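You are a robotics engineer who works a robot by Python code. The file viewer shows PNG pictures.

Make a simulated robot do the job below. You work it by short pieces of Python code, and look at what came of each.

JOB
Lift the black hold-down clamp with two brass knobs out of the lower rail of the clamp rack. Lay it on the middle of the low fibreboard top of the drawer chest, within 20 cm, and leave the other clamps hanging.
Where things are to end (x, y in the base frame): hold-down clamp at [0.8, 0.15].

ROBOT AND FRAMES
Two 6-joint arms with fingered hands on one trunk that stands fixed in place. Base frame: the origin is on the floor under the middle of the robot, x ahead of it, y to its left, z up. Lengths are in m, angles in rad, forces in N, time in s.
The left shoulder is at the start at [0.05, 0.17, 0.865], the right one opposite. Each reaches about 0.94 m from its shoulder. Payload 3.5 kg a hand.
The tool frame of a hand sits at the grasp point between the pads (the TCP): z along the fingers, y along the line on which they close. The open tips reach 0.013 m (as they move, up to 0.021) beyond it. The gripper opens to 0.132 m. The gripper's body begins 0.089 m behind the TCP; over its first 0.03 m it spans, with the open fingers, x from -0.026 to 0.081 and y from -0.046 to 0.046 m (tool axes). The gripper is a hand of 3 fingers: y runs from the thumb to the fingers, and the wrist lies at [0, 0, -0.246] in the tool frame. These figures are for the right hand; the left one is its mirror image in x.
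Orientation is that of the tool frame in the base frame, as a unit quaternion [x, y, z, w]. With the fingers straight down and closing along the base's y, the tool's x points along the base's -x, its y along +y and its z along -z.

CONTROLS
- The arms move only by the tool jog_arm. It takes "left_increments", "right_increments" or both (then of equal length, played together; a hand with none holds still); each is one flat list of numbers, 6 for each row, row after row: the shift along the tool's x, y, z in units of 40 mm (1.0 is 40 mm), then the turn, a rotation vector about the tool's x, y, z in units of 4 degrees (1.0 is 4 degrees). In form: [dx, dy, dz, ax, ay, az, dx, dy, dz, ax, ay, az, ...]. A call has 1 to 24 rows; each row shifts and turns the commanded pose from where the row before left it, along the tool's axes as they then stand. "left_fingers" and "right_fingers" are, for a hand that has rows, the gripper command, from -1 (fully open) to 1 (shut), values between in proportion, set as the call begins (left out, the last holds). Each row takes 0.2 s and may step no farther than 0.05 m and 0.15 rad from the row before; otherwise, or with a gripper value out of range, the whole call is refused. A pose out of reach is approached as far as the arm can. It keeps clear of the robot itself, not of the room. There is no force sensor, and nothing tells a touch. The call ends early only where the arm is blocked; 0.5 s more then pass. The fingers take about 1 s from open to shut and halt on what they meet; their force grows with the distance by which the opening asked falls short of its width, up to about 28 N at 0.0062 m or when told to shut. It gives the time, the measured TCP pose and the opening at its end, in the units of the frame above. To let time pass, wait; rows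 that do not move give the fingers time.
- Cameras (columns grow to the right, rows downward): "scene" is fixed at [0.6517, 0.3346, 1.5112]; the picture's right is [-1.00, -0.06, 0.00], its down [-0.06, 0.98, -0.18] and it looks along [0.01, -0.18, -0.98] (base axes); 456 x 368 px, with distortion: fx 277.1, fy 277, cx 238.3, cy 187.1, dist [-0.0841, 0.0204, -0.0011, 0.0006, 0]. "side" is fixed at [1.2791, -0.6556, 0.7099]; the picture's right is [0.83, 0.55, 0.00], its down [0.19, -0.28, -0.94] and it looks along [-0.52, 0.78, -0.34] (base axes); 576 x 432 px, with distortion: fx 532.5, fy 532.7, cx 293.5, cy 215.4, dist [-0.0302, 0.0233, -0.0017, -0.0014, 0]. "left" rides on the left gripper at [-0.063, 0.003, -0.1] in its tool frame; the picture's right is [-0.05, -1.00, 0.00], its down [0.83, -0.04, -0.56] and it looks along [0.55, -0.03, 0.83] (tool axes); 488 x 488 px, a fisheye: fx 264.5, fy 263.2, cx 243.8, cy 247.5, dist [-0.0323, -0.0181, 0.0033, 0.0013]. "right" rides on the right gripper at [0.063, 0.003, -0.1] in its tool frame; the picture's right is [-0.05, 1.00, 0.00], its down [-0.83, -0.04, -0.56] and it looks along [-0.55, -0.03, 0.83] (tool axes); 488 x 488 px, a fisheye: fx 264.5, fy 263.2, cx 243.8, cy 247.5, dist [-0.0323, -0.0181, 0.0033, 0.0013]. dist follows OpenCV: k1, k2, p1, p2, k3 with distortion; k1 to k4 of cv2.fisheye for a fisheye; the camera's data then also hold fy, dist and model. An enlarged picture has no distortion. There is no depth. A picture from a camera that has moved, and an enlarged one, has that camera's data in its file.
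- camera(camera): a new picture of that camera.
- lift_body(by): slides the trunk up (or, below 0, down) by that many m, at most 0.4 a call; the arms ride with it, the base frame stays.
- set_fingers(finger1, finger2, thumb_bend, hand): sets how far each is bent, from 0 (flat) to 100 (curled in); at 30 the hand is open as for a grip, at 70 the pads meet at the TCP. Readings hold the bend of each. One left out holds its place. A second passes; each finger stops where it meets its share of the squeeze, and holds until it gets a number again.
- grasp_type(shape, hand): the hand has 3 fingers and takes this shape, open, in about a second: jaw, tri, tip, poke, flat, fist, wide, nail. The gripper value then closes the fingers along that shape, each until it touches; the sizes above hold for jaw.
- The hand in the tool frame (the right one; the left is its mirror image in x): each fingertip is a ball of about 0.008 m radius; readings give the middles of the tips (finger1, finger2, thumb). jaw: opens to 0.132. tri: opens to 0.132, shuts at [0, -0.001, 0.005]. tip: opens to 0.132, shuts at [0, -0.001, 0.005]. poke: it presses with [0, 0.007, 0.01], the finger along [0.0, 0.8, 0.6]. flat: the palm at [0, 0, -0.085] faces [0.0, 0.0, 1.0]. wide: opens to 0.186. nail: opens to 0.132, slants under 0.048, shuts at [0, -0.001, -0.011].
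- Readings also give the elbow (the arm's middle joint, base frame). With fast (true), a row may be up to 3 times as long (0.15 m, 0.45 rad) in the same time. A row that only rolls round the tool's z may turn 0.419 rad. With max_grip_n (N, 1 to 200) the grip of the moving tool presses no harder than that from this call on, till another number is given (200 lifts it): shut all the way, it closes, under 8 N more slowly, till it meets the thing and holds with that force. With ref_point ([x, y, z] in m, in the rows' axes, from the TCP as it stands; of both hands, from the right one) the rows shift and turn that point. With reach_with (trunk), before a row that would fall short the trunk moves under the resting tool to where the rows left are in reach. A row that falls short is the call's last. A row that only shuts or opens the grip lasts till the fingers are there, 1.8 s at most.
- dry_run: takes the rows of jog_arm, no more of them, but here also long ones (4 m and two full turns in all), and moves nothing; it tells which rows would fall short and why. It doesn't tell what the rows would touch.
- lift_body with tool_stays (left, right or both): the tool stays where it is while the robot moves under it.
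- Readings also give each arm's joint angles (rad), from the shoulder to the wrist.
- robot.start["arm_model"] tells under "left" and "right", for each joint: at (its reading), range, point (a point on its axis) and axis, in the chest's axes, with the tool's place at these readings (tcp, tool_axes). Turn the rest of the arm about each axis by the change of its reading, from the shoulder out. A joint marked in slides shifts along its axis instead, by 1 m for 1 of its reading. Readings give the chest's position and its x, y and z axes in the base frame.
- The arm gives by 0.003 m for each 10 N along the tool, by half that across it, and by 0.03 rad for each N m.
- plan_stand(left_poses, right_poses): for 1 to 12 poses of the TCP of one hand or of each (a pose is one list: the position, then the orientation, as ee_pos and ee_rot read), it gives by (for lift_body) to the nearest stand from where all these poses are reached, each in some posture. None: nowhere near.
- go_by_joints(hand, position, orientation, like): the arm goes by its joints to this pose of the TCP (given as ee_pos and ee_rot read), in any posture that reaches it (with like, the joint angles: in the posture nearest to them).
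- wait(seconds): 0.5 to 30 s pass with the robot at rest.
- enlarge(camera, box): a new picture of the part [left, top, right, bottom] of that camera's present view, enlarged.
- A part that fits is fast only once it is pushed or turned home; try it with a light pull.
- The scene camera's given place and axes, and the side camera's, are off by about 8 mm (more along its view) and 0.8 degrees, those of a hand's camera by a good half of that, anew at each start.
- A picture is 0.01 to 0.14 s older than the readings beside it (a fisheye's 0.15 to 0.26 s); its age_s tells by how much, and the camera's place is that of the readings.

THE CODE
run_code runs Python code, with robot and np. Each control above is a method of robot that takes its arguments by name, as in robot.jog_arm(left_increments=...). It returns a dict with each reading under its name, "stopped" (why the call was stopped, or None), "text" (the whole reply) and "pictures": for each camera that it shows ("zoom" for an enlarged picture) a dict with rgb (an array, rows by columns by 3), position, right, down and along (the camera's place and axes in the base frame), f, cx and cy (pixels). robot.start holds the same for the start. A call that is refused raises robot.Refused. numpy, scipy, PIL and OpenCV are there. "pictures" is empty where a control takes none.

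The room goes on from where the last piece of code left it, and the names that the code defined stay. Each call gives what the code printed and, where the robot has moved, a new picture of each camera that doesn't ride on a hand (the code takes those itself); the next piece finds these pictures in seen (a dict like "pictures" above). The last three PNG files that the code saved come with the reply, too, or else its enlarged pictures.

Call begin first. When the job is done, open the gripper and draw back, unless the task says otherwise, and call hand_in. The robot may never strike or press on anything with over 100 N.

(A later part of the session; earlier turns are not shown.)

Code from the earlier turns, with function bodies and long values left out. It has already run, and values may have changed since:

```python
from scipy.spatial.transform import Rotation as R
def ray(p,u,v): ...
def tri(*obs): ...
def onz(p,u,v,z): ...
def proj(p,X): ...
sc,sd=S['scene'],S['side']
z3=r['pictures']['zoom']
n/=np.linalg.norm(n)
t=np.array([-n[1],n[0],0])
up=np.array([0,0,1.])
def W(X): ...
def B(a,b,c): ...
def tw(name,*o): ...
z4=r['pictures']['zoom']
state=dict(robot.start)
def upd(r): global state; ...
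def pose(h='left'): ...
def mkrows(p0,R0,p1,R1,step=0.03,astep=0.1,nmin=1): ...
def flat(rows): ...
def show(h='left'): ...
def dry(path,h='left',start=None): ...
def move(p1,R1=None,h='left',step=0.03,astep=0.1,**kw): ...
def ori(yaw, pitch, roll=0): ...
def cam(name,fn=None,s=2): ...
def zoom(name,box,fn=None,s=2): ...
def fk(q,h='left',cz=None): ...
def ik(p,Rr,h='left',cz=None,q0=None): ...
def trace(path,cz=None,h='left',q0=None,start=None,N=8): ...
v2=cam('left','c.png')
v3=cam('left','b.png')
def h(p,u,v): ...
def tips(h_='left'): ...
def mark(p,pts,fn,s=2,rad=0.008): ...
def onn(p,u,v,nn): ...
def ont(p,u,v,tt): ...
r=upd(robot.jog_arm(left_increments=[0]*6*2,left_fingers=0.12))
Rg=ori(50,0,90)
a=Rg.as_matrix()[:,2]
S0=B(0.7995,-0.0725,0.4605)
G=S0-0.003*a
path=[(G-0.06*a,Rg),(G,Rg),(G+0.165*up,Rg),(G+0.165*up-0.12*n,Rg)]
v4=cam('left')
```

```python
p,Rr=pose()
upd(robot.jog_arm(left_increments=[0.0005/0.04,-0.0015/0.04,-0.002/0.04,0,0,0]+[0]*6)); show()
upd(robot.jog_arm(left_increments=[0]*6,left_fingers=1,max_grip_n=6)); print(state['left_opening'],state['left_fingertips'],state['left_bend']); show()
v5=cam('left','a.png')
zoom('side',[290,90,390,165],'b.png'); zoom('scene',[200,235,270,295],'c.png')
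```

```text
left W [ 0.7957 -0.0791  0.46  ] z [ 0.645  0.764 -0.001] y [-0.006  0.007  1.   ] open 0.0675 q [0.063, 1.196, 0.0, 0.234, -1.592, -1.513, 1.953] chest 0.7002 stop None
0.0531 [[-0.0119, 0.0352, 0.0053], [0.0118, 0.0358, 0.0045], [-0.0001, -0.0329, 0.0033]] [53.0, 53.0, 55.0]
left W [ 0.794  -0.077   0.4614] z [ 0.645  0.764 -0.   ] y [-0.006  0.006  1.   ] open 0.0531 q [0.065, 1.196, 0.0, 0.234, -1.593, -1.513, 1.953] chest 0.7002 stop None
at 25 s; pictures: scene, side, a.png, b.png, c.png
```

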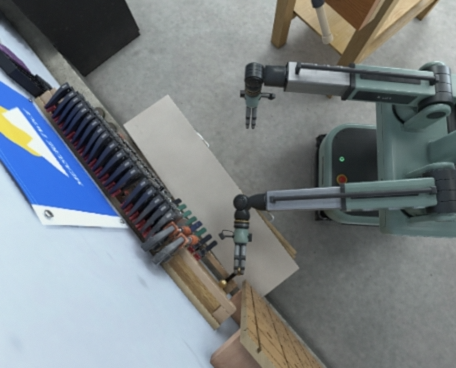

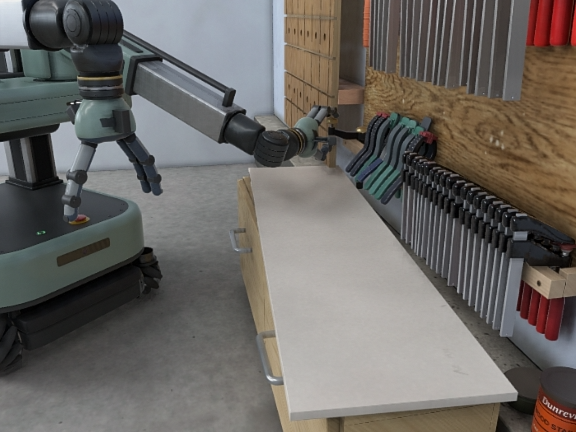

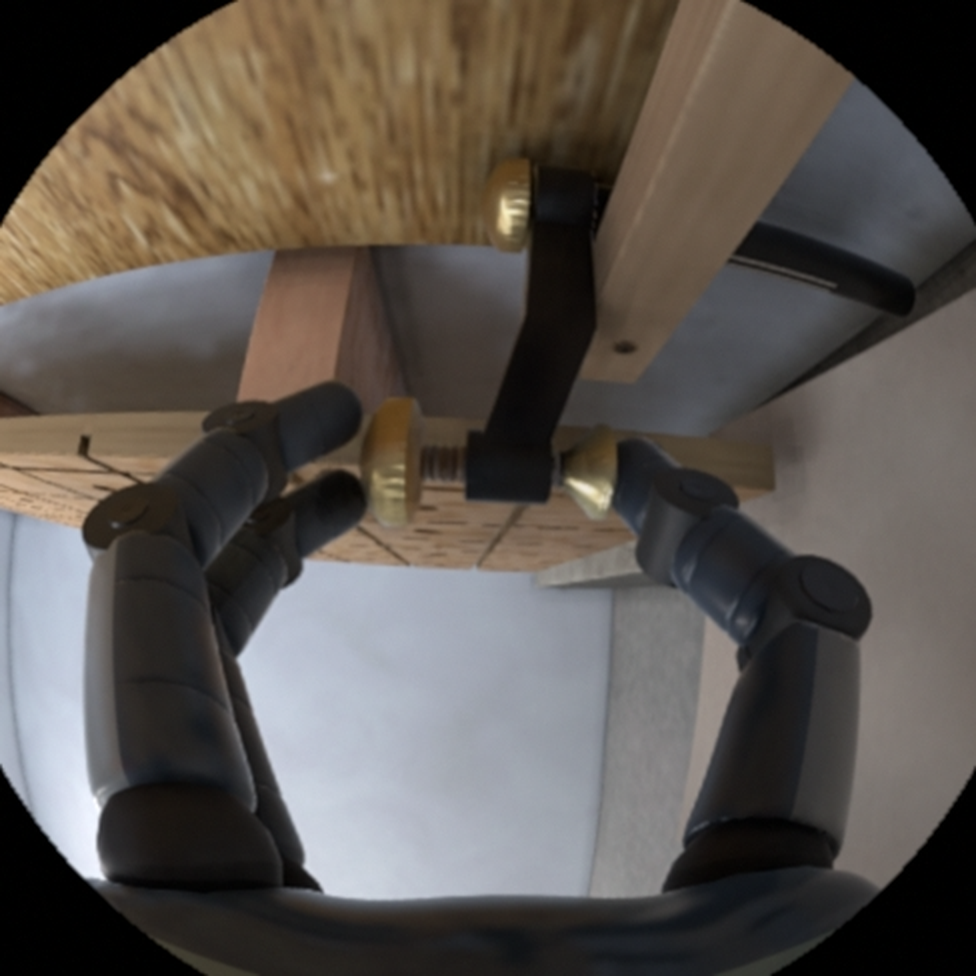

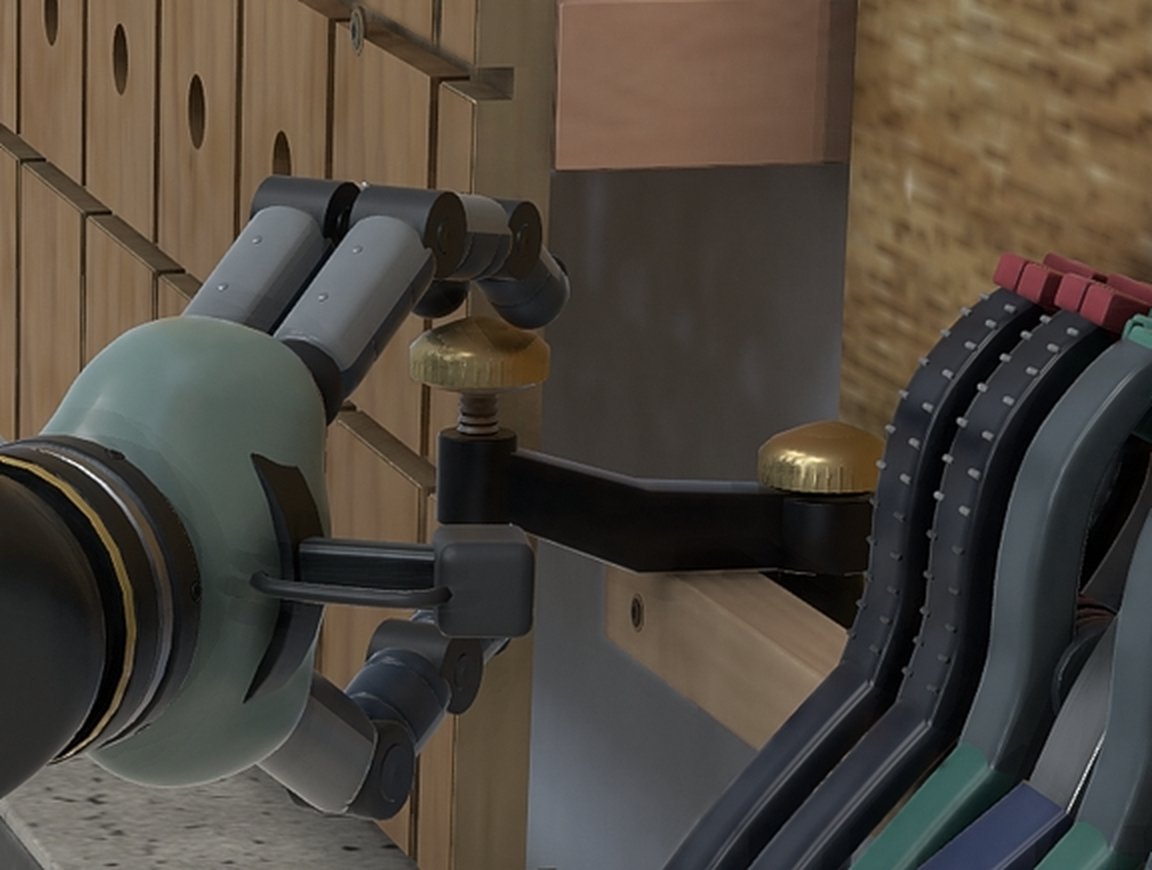

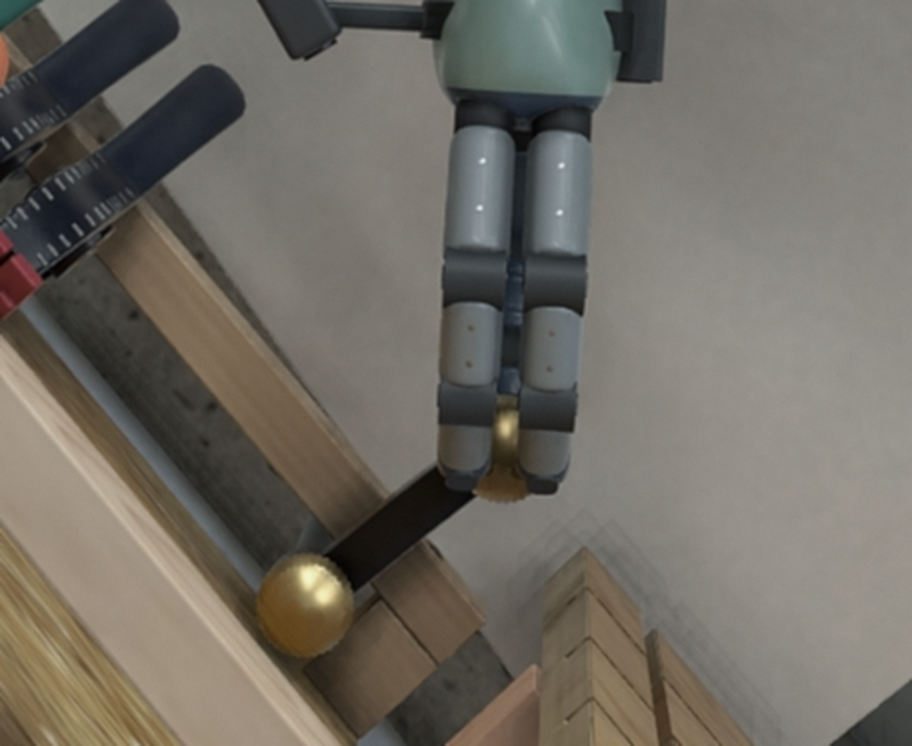

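```python
upd(robot.jog_arm(left_increments=[0]*6*3,left_fingers=1,max_grip_n=200)); print(state['left_opening'],state['left_fingertips'],state['left_bend']); show()
v6=cam('left')
p,Rr=pose(); Pg,Rg0=p.copy(),Rr
move(p+0.02*up,Rr,step=0.005); print(state['left_fingertips'])
v7=cam('left','a.png')
zoom('side',[290,90,390,165],'b.png'); zoom('scene',[200,235,270,295],'c.png')
```

```text
0.0508 [[-0.0119, 0.0351, 0.0053], [0.0118, 0.0358, 0.0045], [0.0001, -0.0318, 0.0043]] [54.0, 53.0, 56.0]
left W [ 0.7942 -0.0769  0.4611] z [ 0.645  0.764 -0.   ] y [-0.006  0.006  1.   ] open 0.0508 q [0.065, 1.196, 0.0, 0.234, -1.593, -1.513, 1.953] chest 0.7002 stop None
left W [ 0.7949 -0.078   0.479 ] z [ 0.644  0.765 -0.004] y [-0.     0.006  1.   ] open 0.0506 q [0.065, 1.225, 0.0, 0.225, -1.587, -1.51, 1.92] chest 0.7002 stop None
[[-0.0124, 0.0344, 0.005], [0.012, 0.035, 0.0049], [-0.0001, -0.0328, 0.0035]]
at 27 s; pictures: scene, side, a.png, b.png, c.png
```

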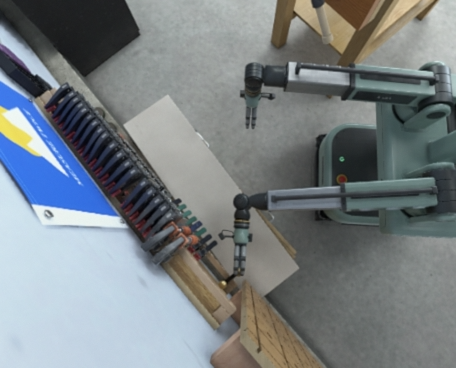

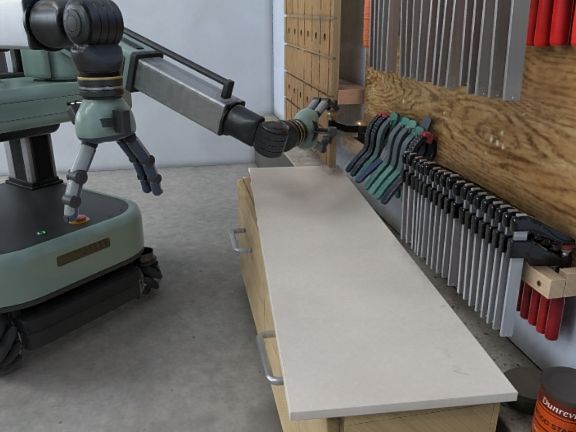

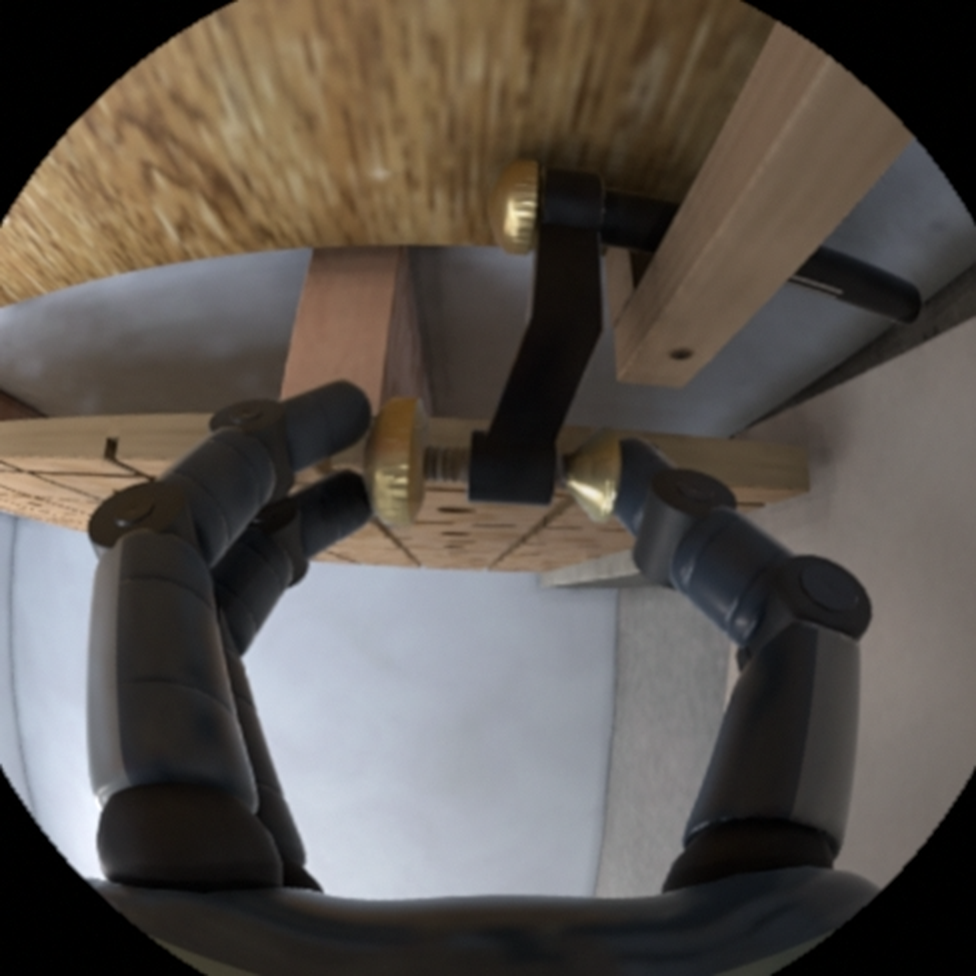

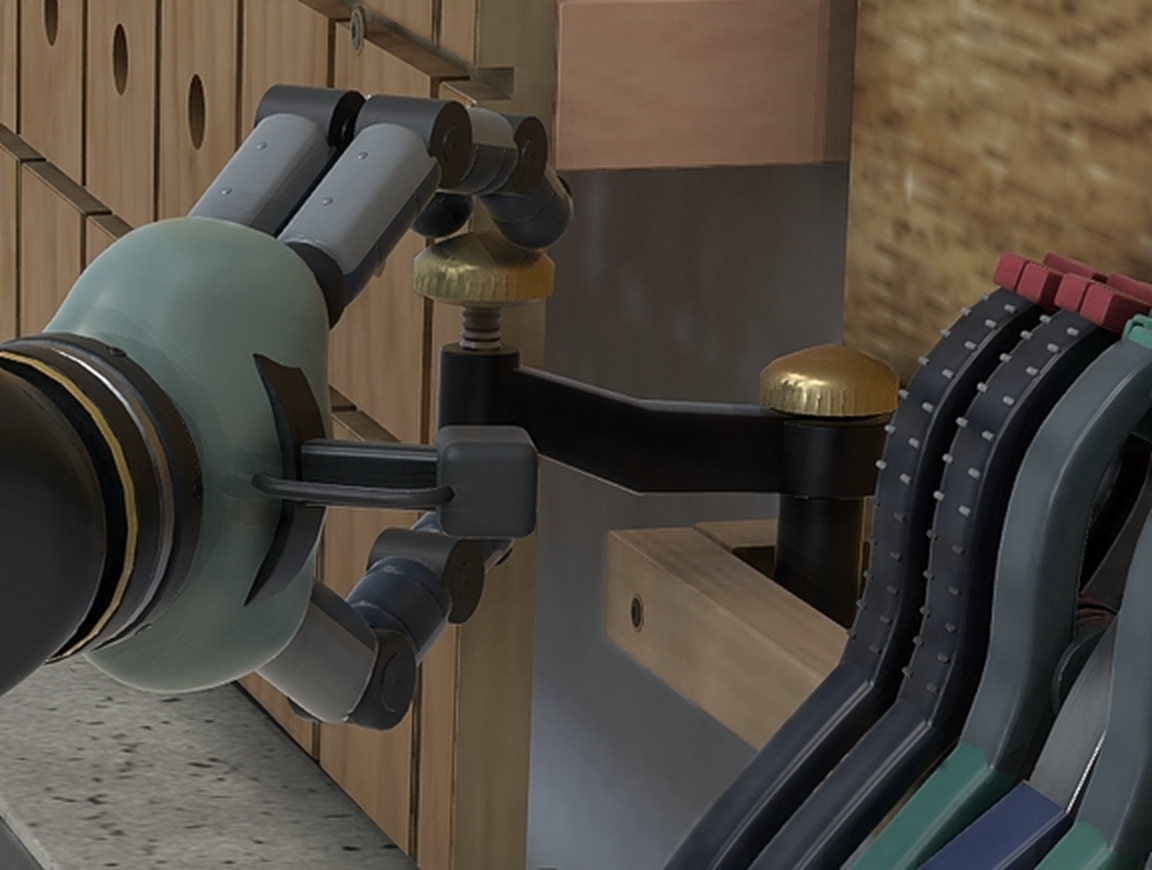

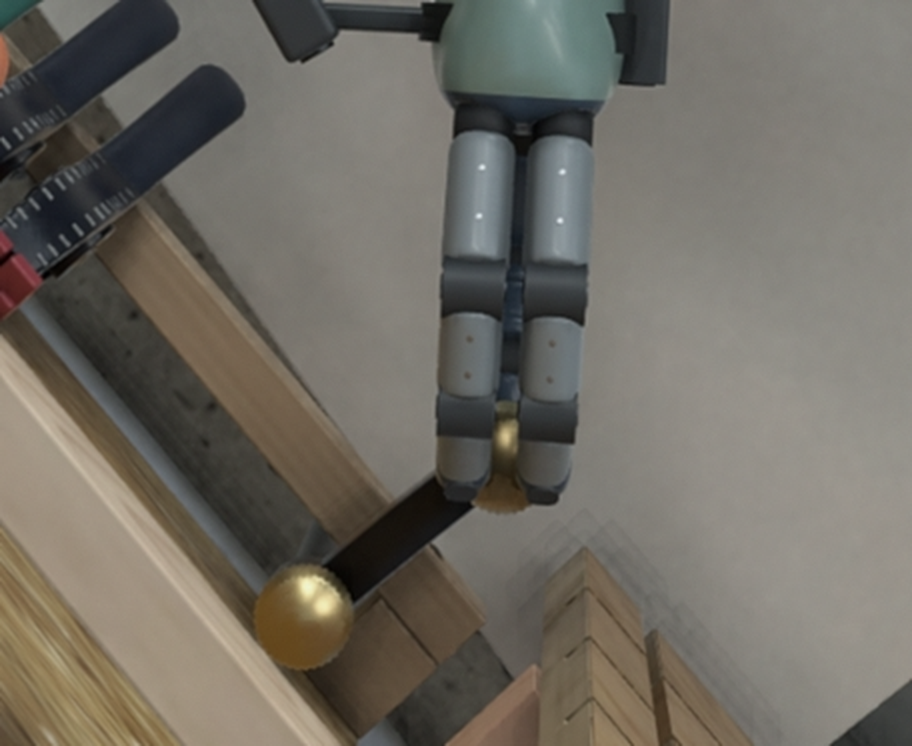

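```python
move(Pg+0.095*up,Rg0,step=0.008); print(state['left_fingertips'])
v8=cam('left','a.png')
zoom('side',[270,45,430,165],'b.png'); zoom('scene',[190,225,280,300],'c.png')
```

```text
left W [ 0.7926 -0.0759  0.5538] z [ 0.644  0.765 -0.   ] y [-0.005  0.005  1.   ] open 0.0506 q [0.065, 1.335, 0.0, 0.202, -1.587, -1.51, 1.815] chest 0.7002 stop None
[[-0.0124, 0.0344, 0.005], [0.012, 0.035, 0.0049], [-0.0001, -0.0328, 0.0035]]
at 29 s; pictures: scene, side, a.png, b.png, c.png
```

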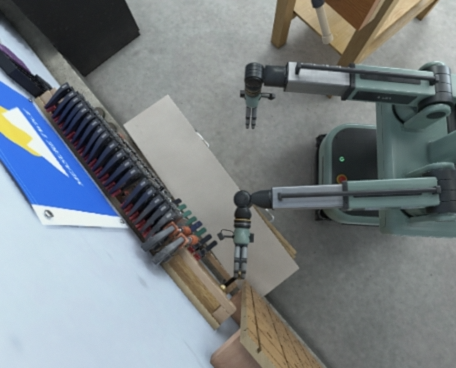

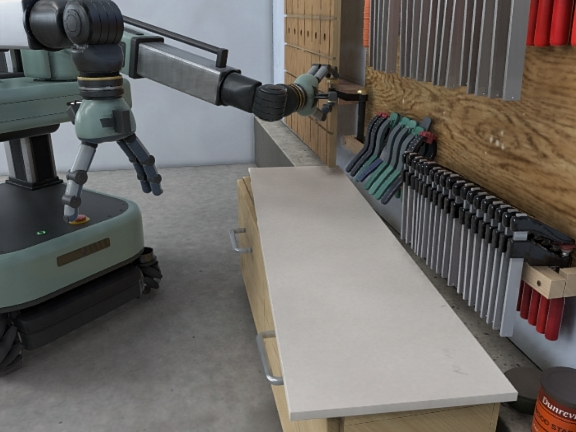

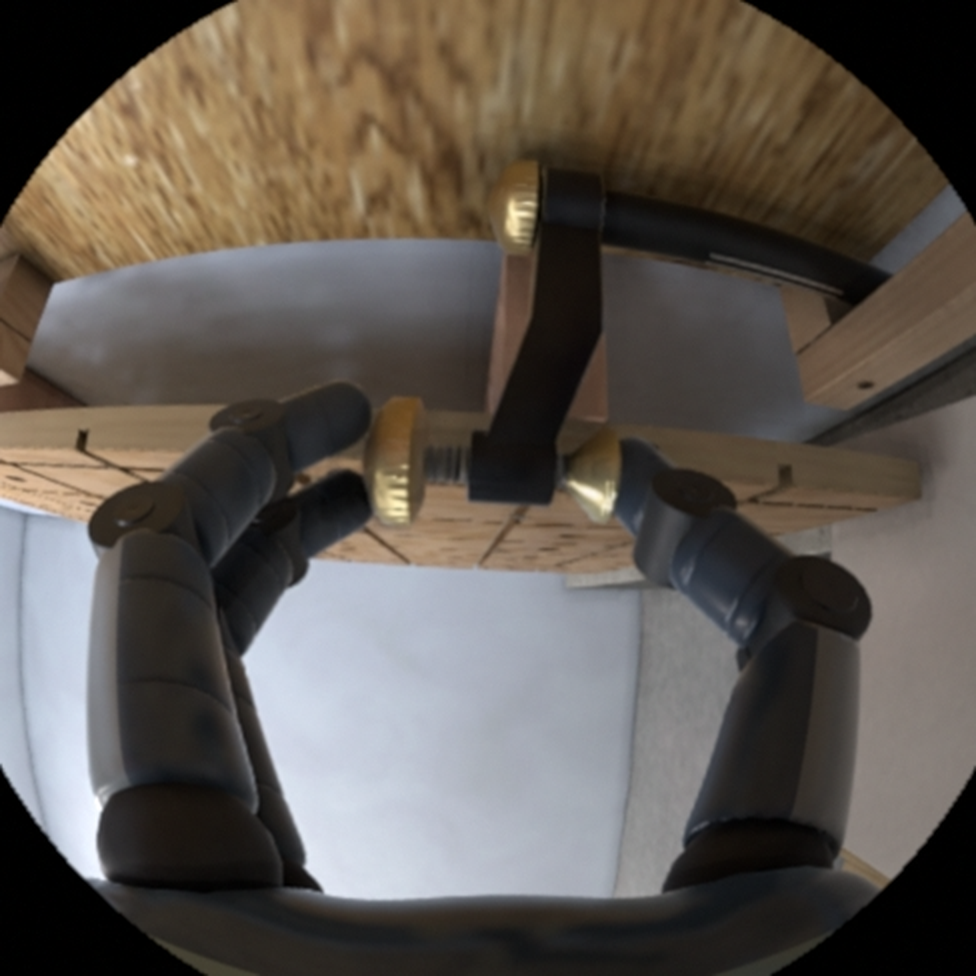

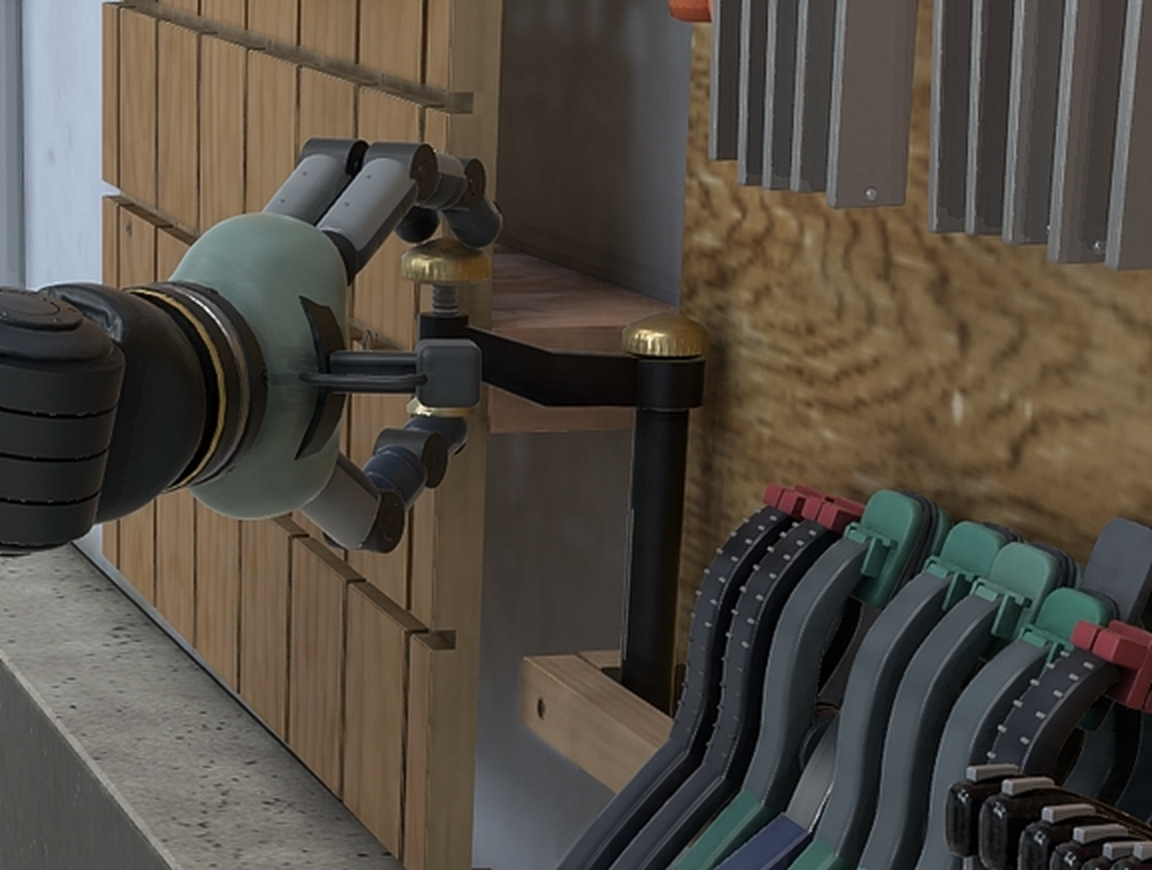

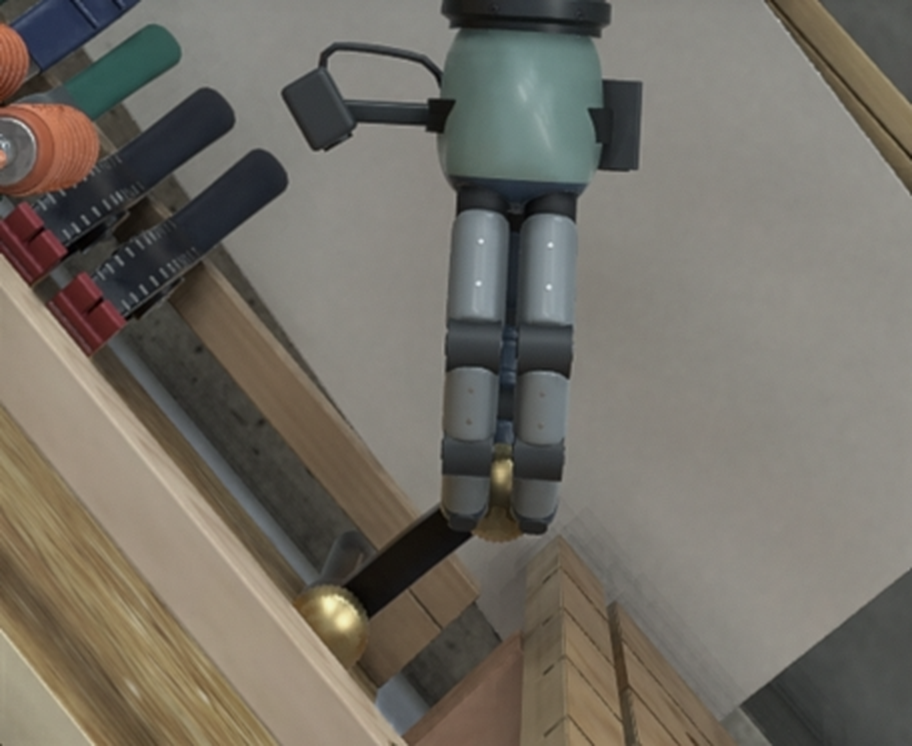

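```python
move(Pg+0.167*up,Rg0,step=0.008); print(state['left_fingertips'])
v9=cam('left','a.png')
zoom('side',[270,25,450,165],'b.png')
```

```text
left W [ 0.7946 -0.0788  0.6292] z [ 0.646  0.763 -0.   ] y [-0.008  0.006  1.   ] open 0.0503 q [0.063, 1.456, 0.0, 0.192, -1.58, -1.511, 1.695] chest 0.7002 stop None
[[-0.0124, 0.0344, 0.005], [0.012, 0.035, 0.0049], [-0.0001, -0.0328, 0.0035]]
at 32 s; pictures: scene, side, a.png, b.png
```

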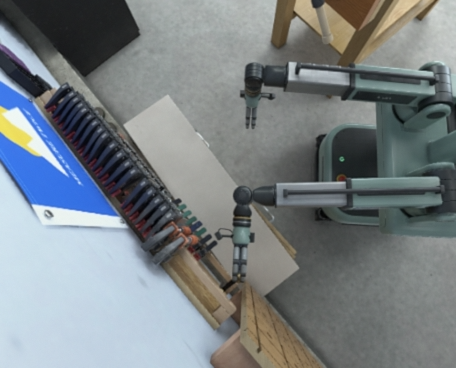

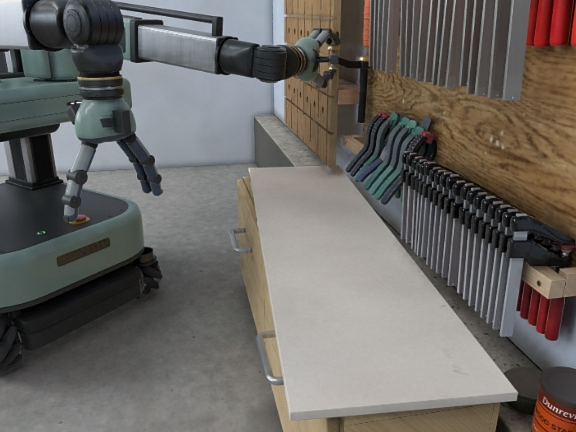

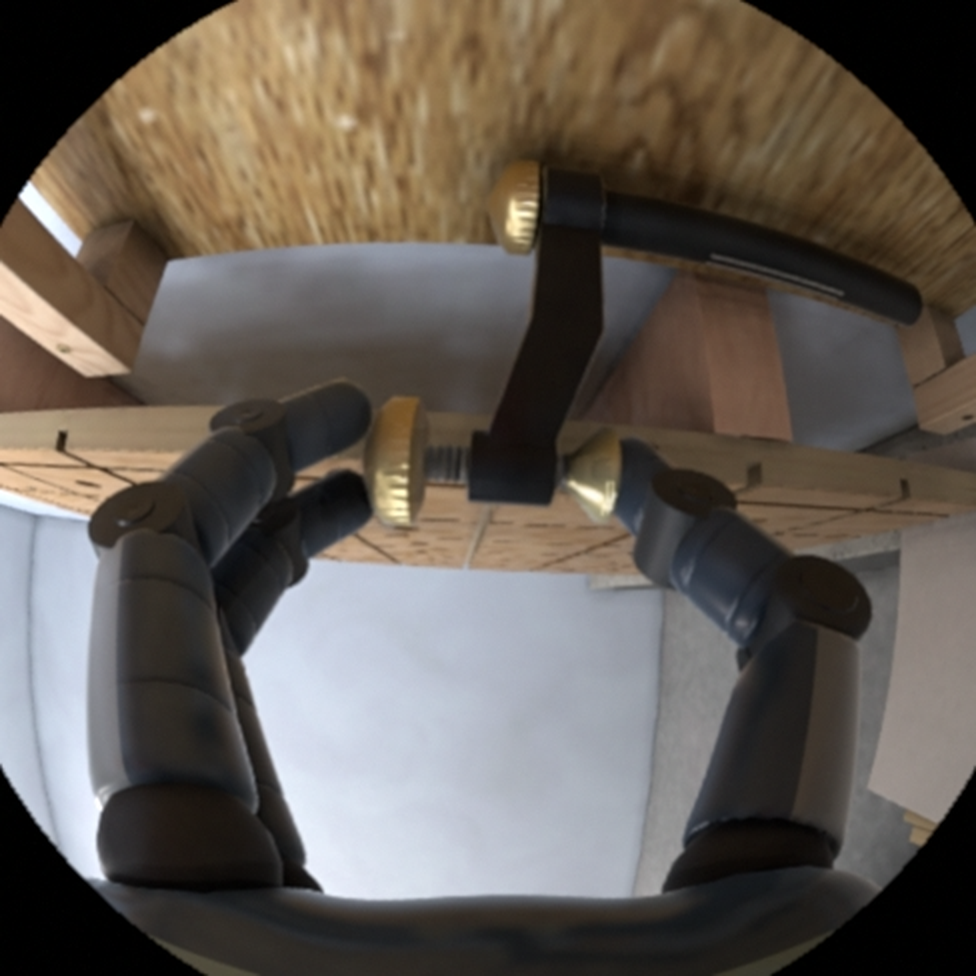

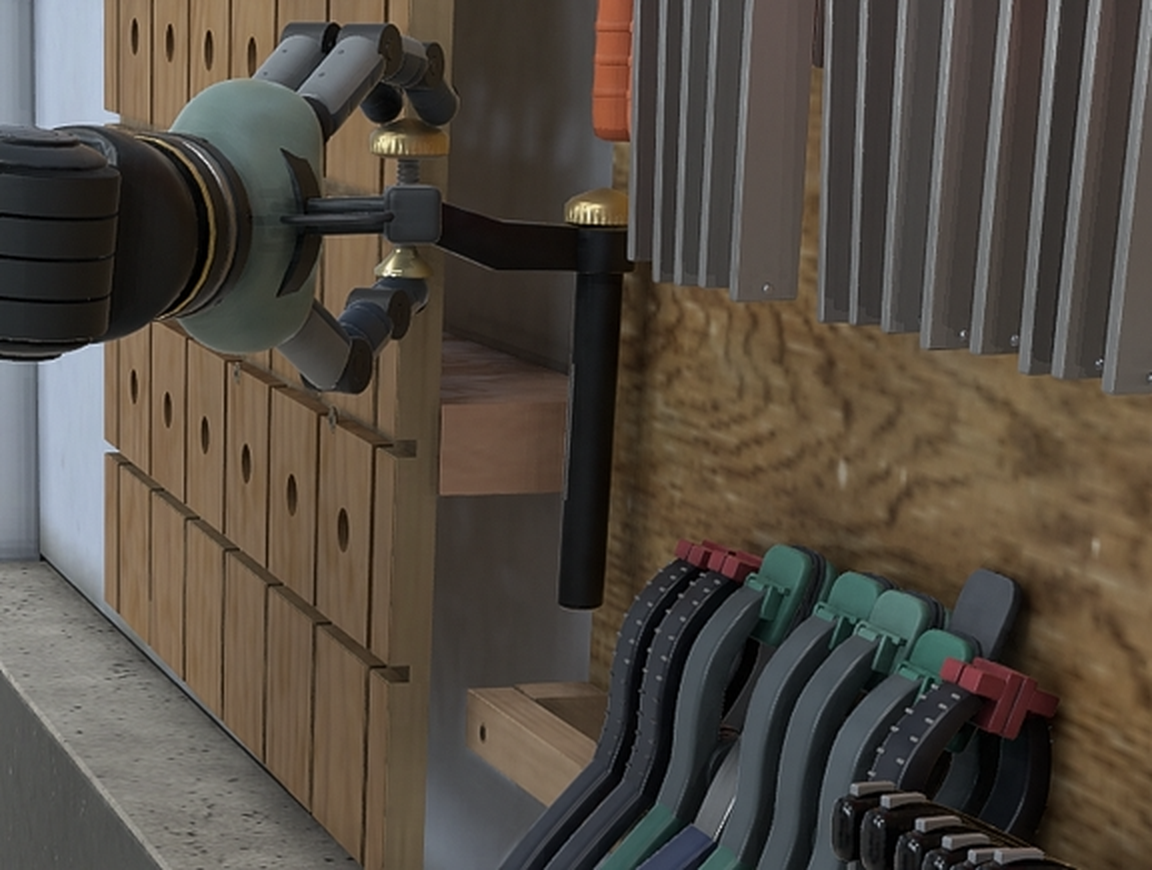

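```python
p,Rr=pose()
path=[(p-0.135*n,Rr)]; trace(path)
move(p-0.135*n,Rr,step=0.012)
vr=cam('right','a.png')
v10=cam('left','b.png')
```

```text
[ 0.6596 -0.0788  0.6292] [-0.097  1.43   0.     0.091 -1.556 -1.668  1.722] bad set()
left W [ 0.6595 -0.0783  0.6282] z [ 0.646  0.763 -0.   ] y [-0.008  0.006  1.   ] open 0.0503 q [-0.096, 1.429, 0.0, 0.091, -1.559, -1.669, 1.721] chest 0.7002 stop None
at 35 s; pictures: scene, side, a.png, b.png
```

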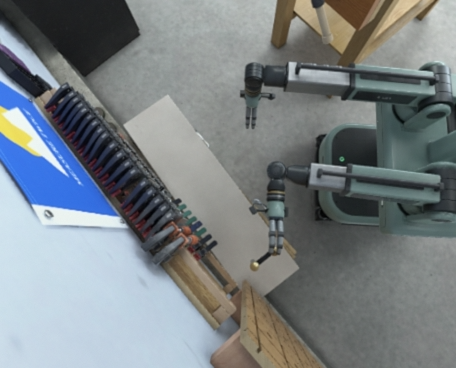

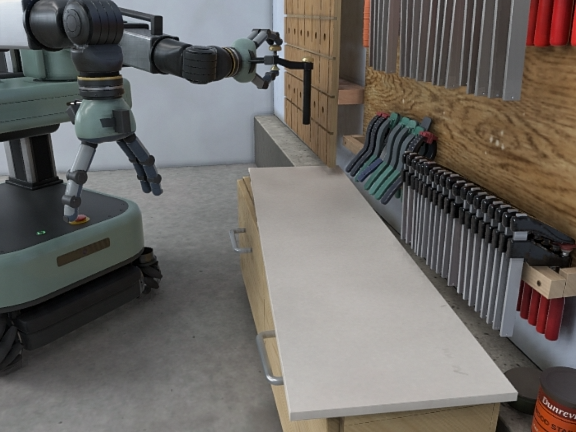

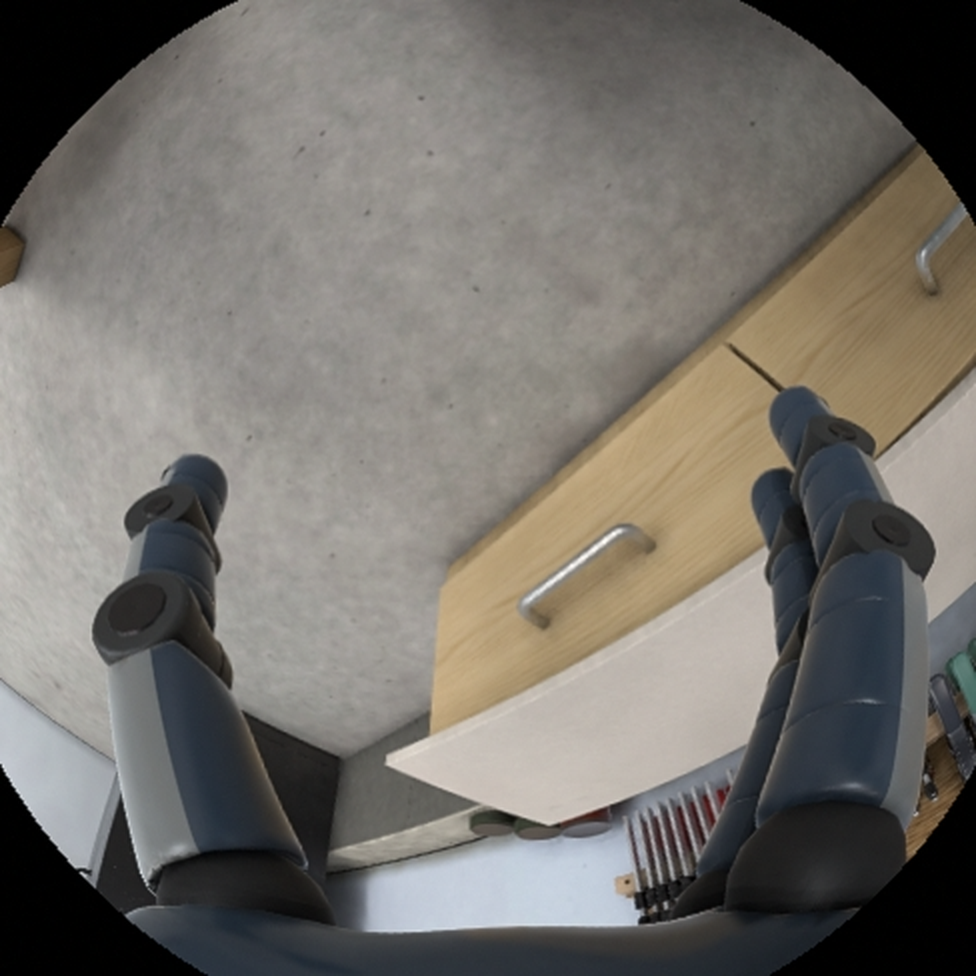

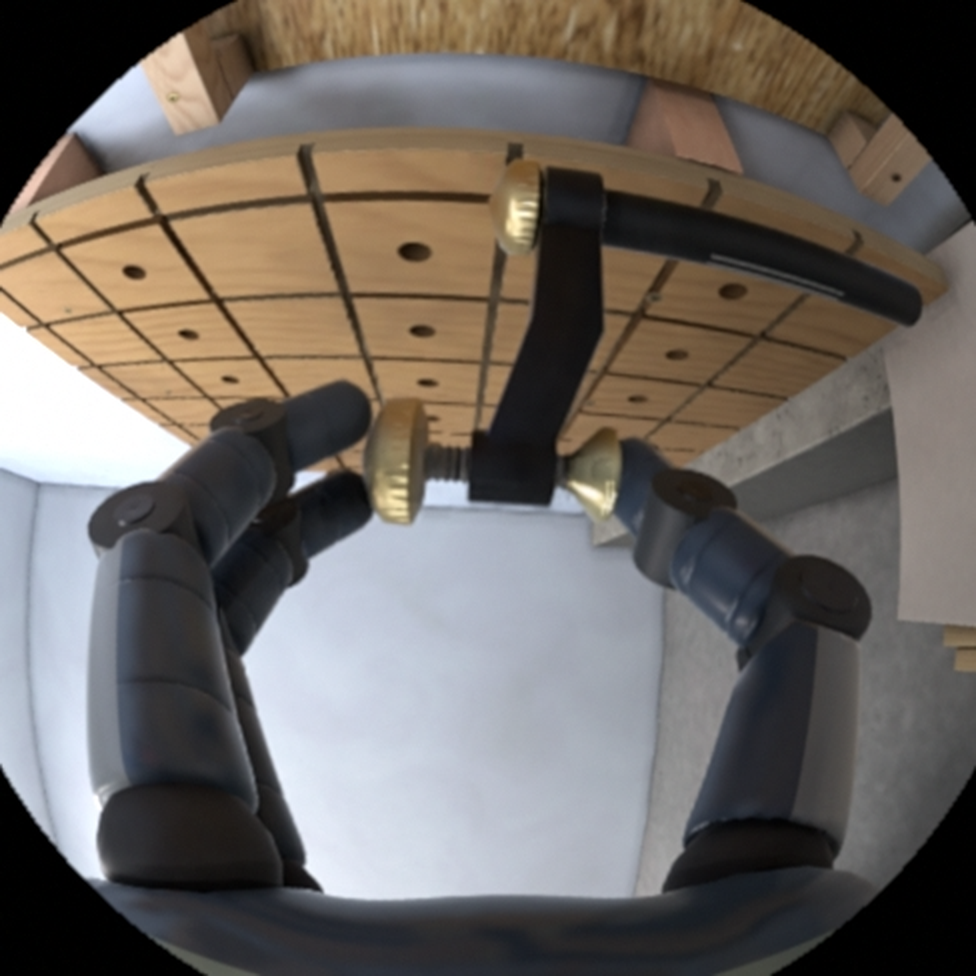

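```python
tw('corner FL',h(v2,718,697),h(v3,665,669),h(v10,899,620))
tw('corner FL',h(v3,665,669),h(v8,880,880),h(v10,899,620)) if False else None
vs=robot.start['pictures']
tw('corner FR',h(vr,387,757),(sc,167,95))
Ept=Rg0.inv().apply(B(0.8765,-0.071,0.298)-Pg); Kpt=Rg0.inv().apply(B(0.877,-0.072,0.4555)-Pg); Spt=Rg0.inv().apply(B(0.7995,-0.073,0.460)-Pg)
print(Ept,Kpt,Spt)
p,Rr=pose(); print(proj(v10,p+Rr.apply([Ept,Kpt,Spt]))*2)
def clampR(psi,rho):
    # clamp yawed by psi (deg) from its rack heading and rolled about its arm axis so its left side goes down
    Rz=R.from_euler('z',psi,degrees=True); return Rz*R.from_rotvec(-n*np.radians(rho))*Rg0
for psi in (-20,-35,-45):
    Rf=clampR(psi,90); ctr=np.array([0.8,0.15,0.34])
    Cpt=0.5*Kpt+0.3*Ept+0.2*Spt
    Pf=ctr-Rf.apply(Cpt); Ew=Pf+Rf.apply(Ept)
    print('psi',psi,'TCP',W(Pf),'E',W(Ew),'K',W(Pf+Rf.apply(Kpt)),'z',W(Rf.as_matrix()[:,2]))
    path=[(B(0.66,-0.2,0.58),clampR(psi,0))]+[(Ew-clampR(psi,r_).apply(Ept),clampR(psi,r_)) for r_ in (0,30,60,90)]
    trace(path)
    for P_,R_ in path: print('   wrist',(P_-0.246*R_.as_matrix()[:,2]).round(3))
```

```text
corner FL [0.4049 0.4494 0.326 ] [0.5996 0.0803 0.326 ] [0.001, 0.0027, 0.002]
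corner FR [ 1.0234 -0.2924  0.3318] [ 0.5905 -0.8855  0.3318] [0.0034, 0.0034]
[-0.05767829 -0.16359468  0.05769247] [-0.06004216 -0.00610907  0.0572494 ] [-0.00152816 -0.00111293  0.00646899]
[[914.60103607 297.40755117]
 [519.15436982 196.13008611]
 [491.80086429 455.61916096]]
psi -20 TCP [ 0.6614 -0.3319  0.345 ] E [ 0.683  -0.5133  0.3391] K [ 0.7373 -0.3655  0.3401] z [ 0.6064 -0.2207 -0.7639]
[ 0.66 -0.2   0.58] [-0.248  1.34   0.     0.109 -1.593 -1.475  1.811] bad set()
[ 0.6036 -0.4908  0.5022] [-0.538  1.312  0.     0.356 -1.52  -1.756  1.843] bad {3}
[ 0.6317 -0.4134  0.4833] [-0.438  1.389  0.     0.261 -1.181 -1.519  2.112] bad {3}
[ 0.6529 -0.3552  0.4258] [-0.28   1.381  0.     0.175 -0.859 -1.145  2.297] bad set()
[ 0.6614 -0.3319  0.345 ] [-0.095  1.26   0.     0.129 -0.472 -0.665  2.316] bad set()
   wrist [0.549 0.044 0.58 ]
   wrist [ 0.694 -0.215  0.502]
   wrist [ 0.657 -0.114  0.577]
   wrist [0.611 0.009 0.589]
   wrist [0.57  0.12  0.533]
psi -35 TCP [ 0.6815 -0.3226  0.345 ] E [ 0.6554 -0.5035  0.3391] K [ 0.7462 -0.3747  0.3401] z [ 0.5287 -0.3702 -0.7639]
[ 0.66 -0.2   0.58] [-0.216  1.309  0.     0.048 -1.677 -1.193  1.861] bad set()
[ 0.5845 -0.4611  0.5022] [-0.557  1.275  0.     0.262 -1.585 -1.522  1.876] bad set()
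[ 0.6318 -0.3936  0.4833] [-0.412  1.366  0.     0.186 -1.221 -1.248  2.031] bad set()
[ 0.6673 -0.343   0.4258] [-0.2    1.367  0.     0.133 -0.791 -0.888  2.042] bad set()
[ 0.6815 -0.3226  0.345 ] [ 0.021  1.259  0.     0.127 -0.087 -0.56   1.709] bad set()
   wrist [0.492 0.073 0.58 ]
   wrist [ 0.603 -0.175  0.502]
   wrist [ 0.593 -0.068  0.577]
   wrist [0.581 0.062 0.589]
   wrist [0.57  0.181 0.533]
psi -45 TCP [ 0.696  -0.3195  0.345 ] E [ 0.6389 -0.493   0.3391] K [ 0.7506 -0.382   0.3401] z [ 0.4563 -0.4564 -0.7639]
[ 0.66 -0.2   0.58] [-0.168  1.287  0.     0.012 -1.765 -0.985  1.922] bad set()
[ 0.5764 -0.439   0.5022] [-0.549  1.244  0.     0.199 -1.647 -1.35   1.915] bad set()
[ 0.6347 -0.3808  0.4833] [-0.372  1.348  0.     0.14  -1.243 -1.045  1.972] bad set()
[ 0.6784 -0.337   0.4258] [-0.131  1.36   0.     0.116 -0.675 -0.722  1.803] bad set()
[ 0.696  -0.3195  0.345 ] [ 0.095  1.265  0.     0.137  0.208 -0.581  1.27 ] bad set()
   wrist [0.459 0.101 0.58 ]
   wrist [ 0.55  -0.136  0.502]
   wrist [ 0.559 -0.029  0.577]
   wrist [0.569 0.102 0.589]
   wrist [0.579 0.22  0.533]
at 35 s; pictures: none, as the robot has not moved
```

```python
pr,Rrr=pose('right')
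dry([(np.array([0.63,-0.32,0.48]),Rrr)],'right')
move(np.array([0.63,-0.32,0.48]),Rrr,h='right')
ZT=0.328
def wp(psi,rho,en,et,cl):
    Rr=clampR(psi,rho); Ew=B(en,et,ZT+cl+0.0095*np.sin(np.radians(rho))); return Ew-Rr.apply(Ept),Rr
path=[(B(0.655,-0.20,0.58),clampR(-25,0)),wp(-35,0,0.70,-0.42,0.035),wp(-35,20,0.69,-0.49,0.012),wp(-32,40,0.69,-0.51,0.008),wp(-28,60,0.69,-0.51,0.007),wp(-24,75,0.69,-0.51,0.006),wp(-22,86,0.69,-0.51,0.005)]
trace(path); dry(path)
move(*path[0],step=0.015,astep=0.05)
move(*path[1],step=0.015,astep=0.05)
v11=cam('left','a.png')
```

```text
every row is in reach
right fingertips at the last pose, as now bent (base frame): [[0.618, -0.247, 0.476], [0.642, -0.247, 0.476], [0.63, -0.396, 0.477]]
right W [ 0.2711 -0.6533  0.4799] z [-0.001 -0.002 -1.   ] y [ 0.648  0.762 -0.002] open 0.1316 q [0.257, 1.616, 0.0, 0.18, 0.0, -1.614, -1.829] chest 0.7002 stop None
[ 0.655 -0.2    0.58 ] [-0.25   1.329  0.     0.085 -1.615 -1.393  1.825] bad set()
[ 0.6291 -0.3776  0.5261] [-0.442  1.283  0.     0.195 -1.618 -1.412  1.871] bad set()
[ 0.6513 -0.4017  0.4985] [-0.409  1.35   0.     0.211 -1.354 -1.296  1.97 ] bad set()
[ 0.6733 -0.3813  0.4709] [-0.32   1.392  0.     0.194 -1.086 -1.163  2.055] bad set()
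[ 0.6822 -0.3493  0.4299] [-0.211  1.385  0.     0.164 -0.822 -0.995  2.138] bad set()
[ 0.6782 -0.334   0.3911] [-0.14   1.342  0.     0.144 -0.636 -0.849  2.217] bad set()
[ 0.6744 -0.3287  0.3598] [-0.087  1.29   0.     0.134 -0.487 -0.707  2.24 ] bad set()
every row is in reach
left fingertips at the last pose, as now bent (base frame): [[0.726, 0.223, 0.367], [0.708, 0.219, 0.351], [0.738, 0.157, 0.355]]
left W [ 0.6528 -0.1997  0.5818] z [ 0.908  0.418 -0.003] y [-0.001  0.008  1.   ] open 0.0503 q [-0.257, 1.333, 0.0, 0.084, -1.611, -1.398, 1.82] chest 0.7002 stop None
left W [ 0.6308 -0.3754  0.5234] z [0.966 0.257 0.003] y [-0.004  0.004  1.   ] open 0.0503 q [-0.44, 1.279, 0.0, 0.194, -1.623, -1.41, 1.874] chest 0.6995 stop None
at 43 s; pictures: scene, side, a.png
```

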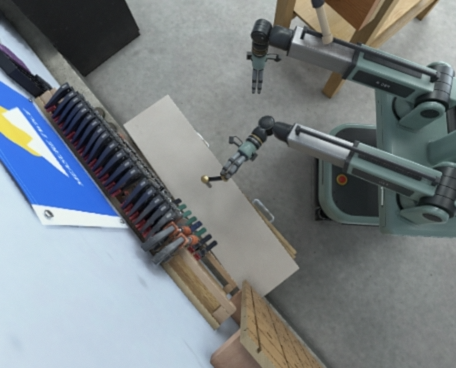

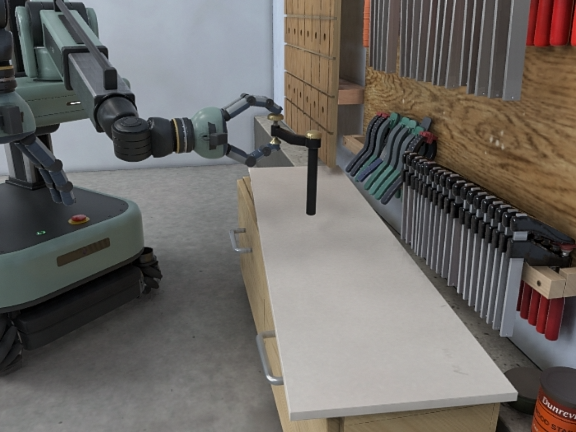

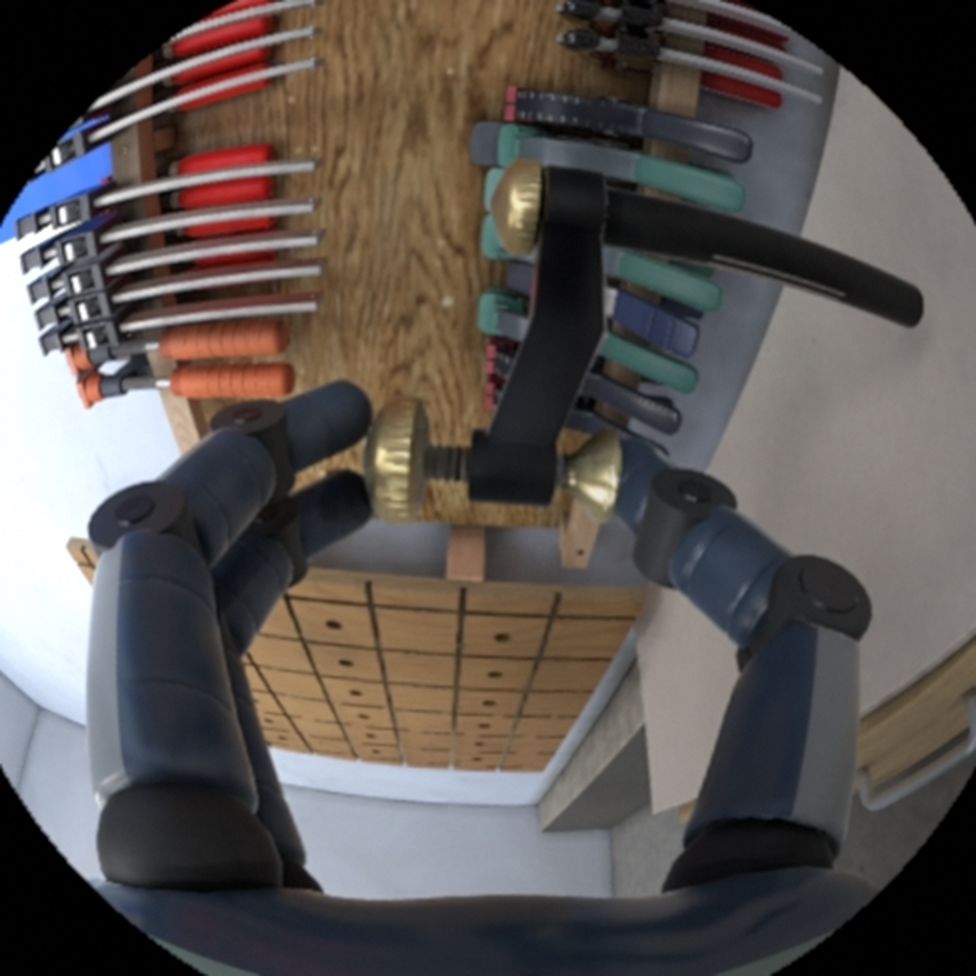

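```python
move(*path[2],step=0.01,astep=0.04)
move(*path[3],step=0.01,astep=0.04)
p,Rr=pose(); print('E',W(p+Rr.apply(Ept)),state['left_fingertips'])
v12=cam('left','a.png')
zoom('side',[240,120,400,270],'b.png')
```

```text
left W [ 0.651  -0.4016  0.4989] z [ 0.942  0.214 -0.258] y [0.192 0.286 0.939] open 0.0503 q [-0.41, 1.353, 0.0, 0.209, -1.356, -1.295, 1.967] chest 0.6995 stop None
left W [ 0.6734 -0.3827  0.4725] z [ 0.858  0.153 -0.49 ] y [0.334 0.559 0.759] open 0.0505 q [-0.319, 1.398, 0.0, 0.194, -1.086, -1.162, 2.058] chest 0.6995 stop None
E [ 0.6907 -0.5124  0.3448] [[-0.0124, 0.0344, 0.005], [0.012, 0.035, 0.0049], [-0.0001, -0.0328, 0.0035]]
at 47 s; pictures: scene, side, a.png, b.png
```

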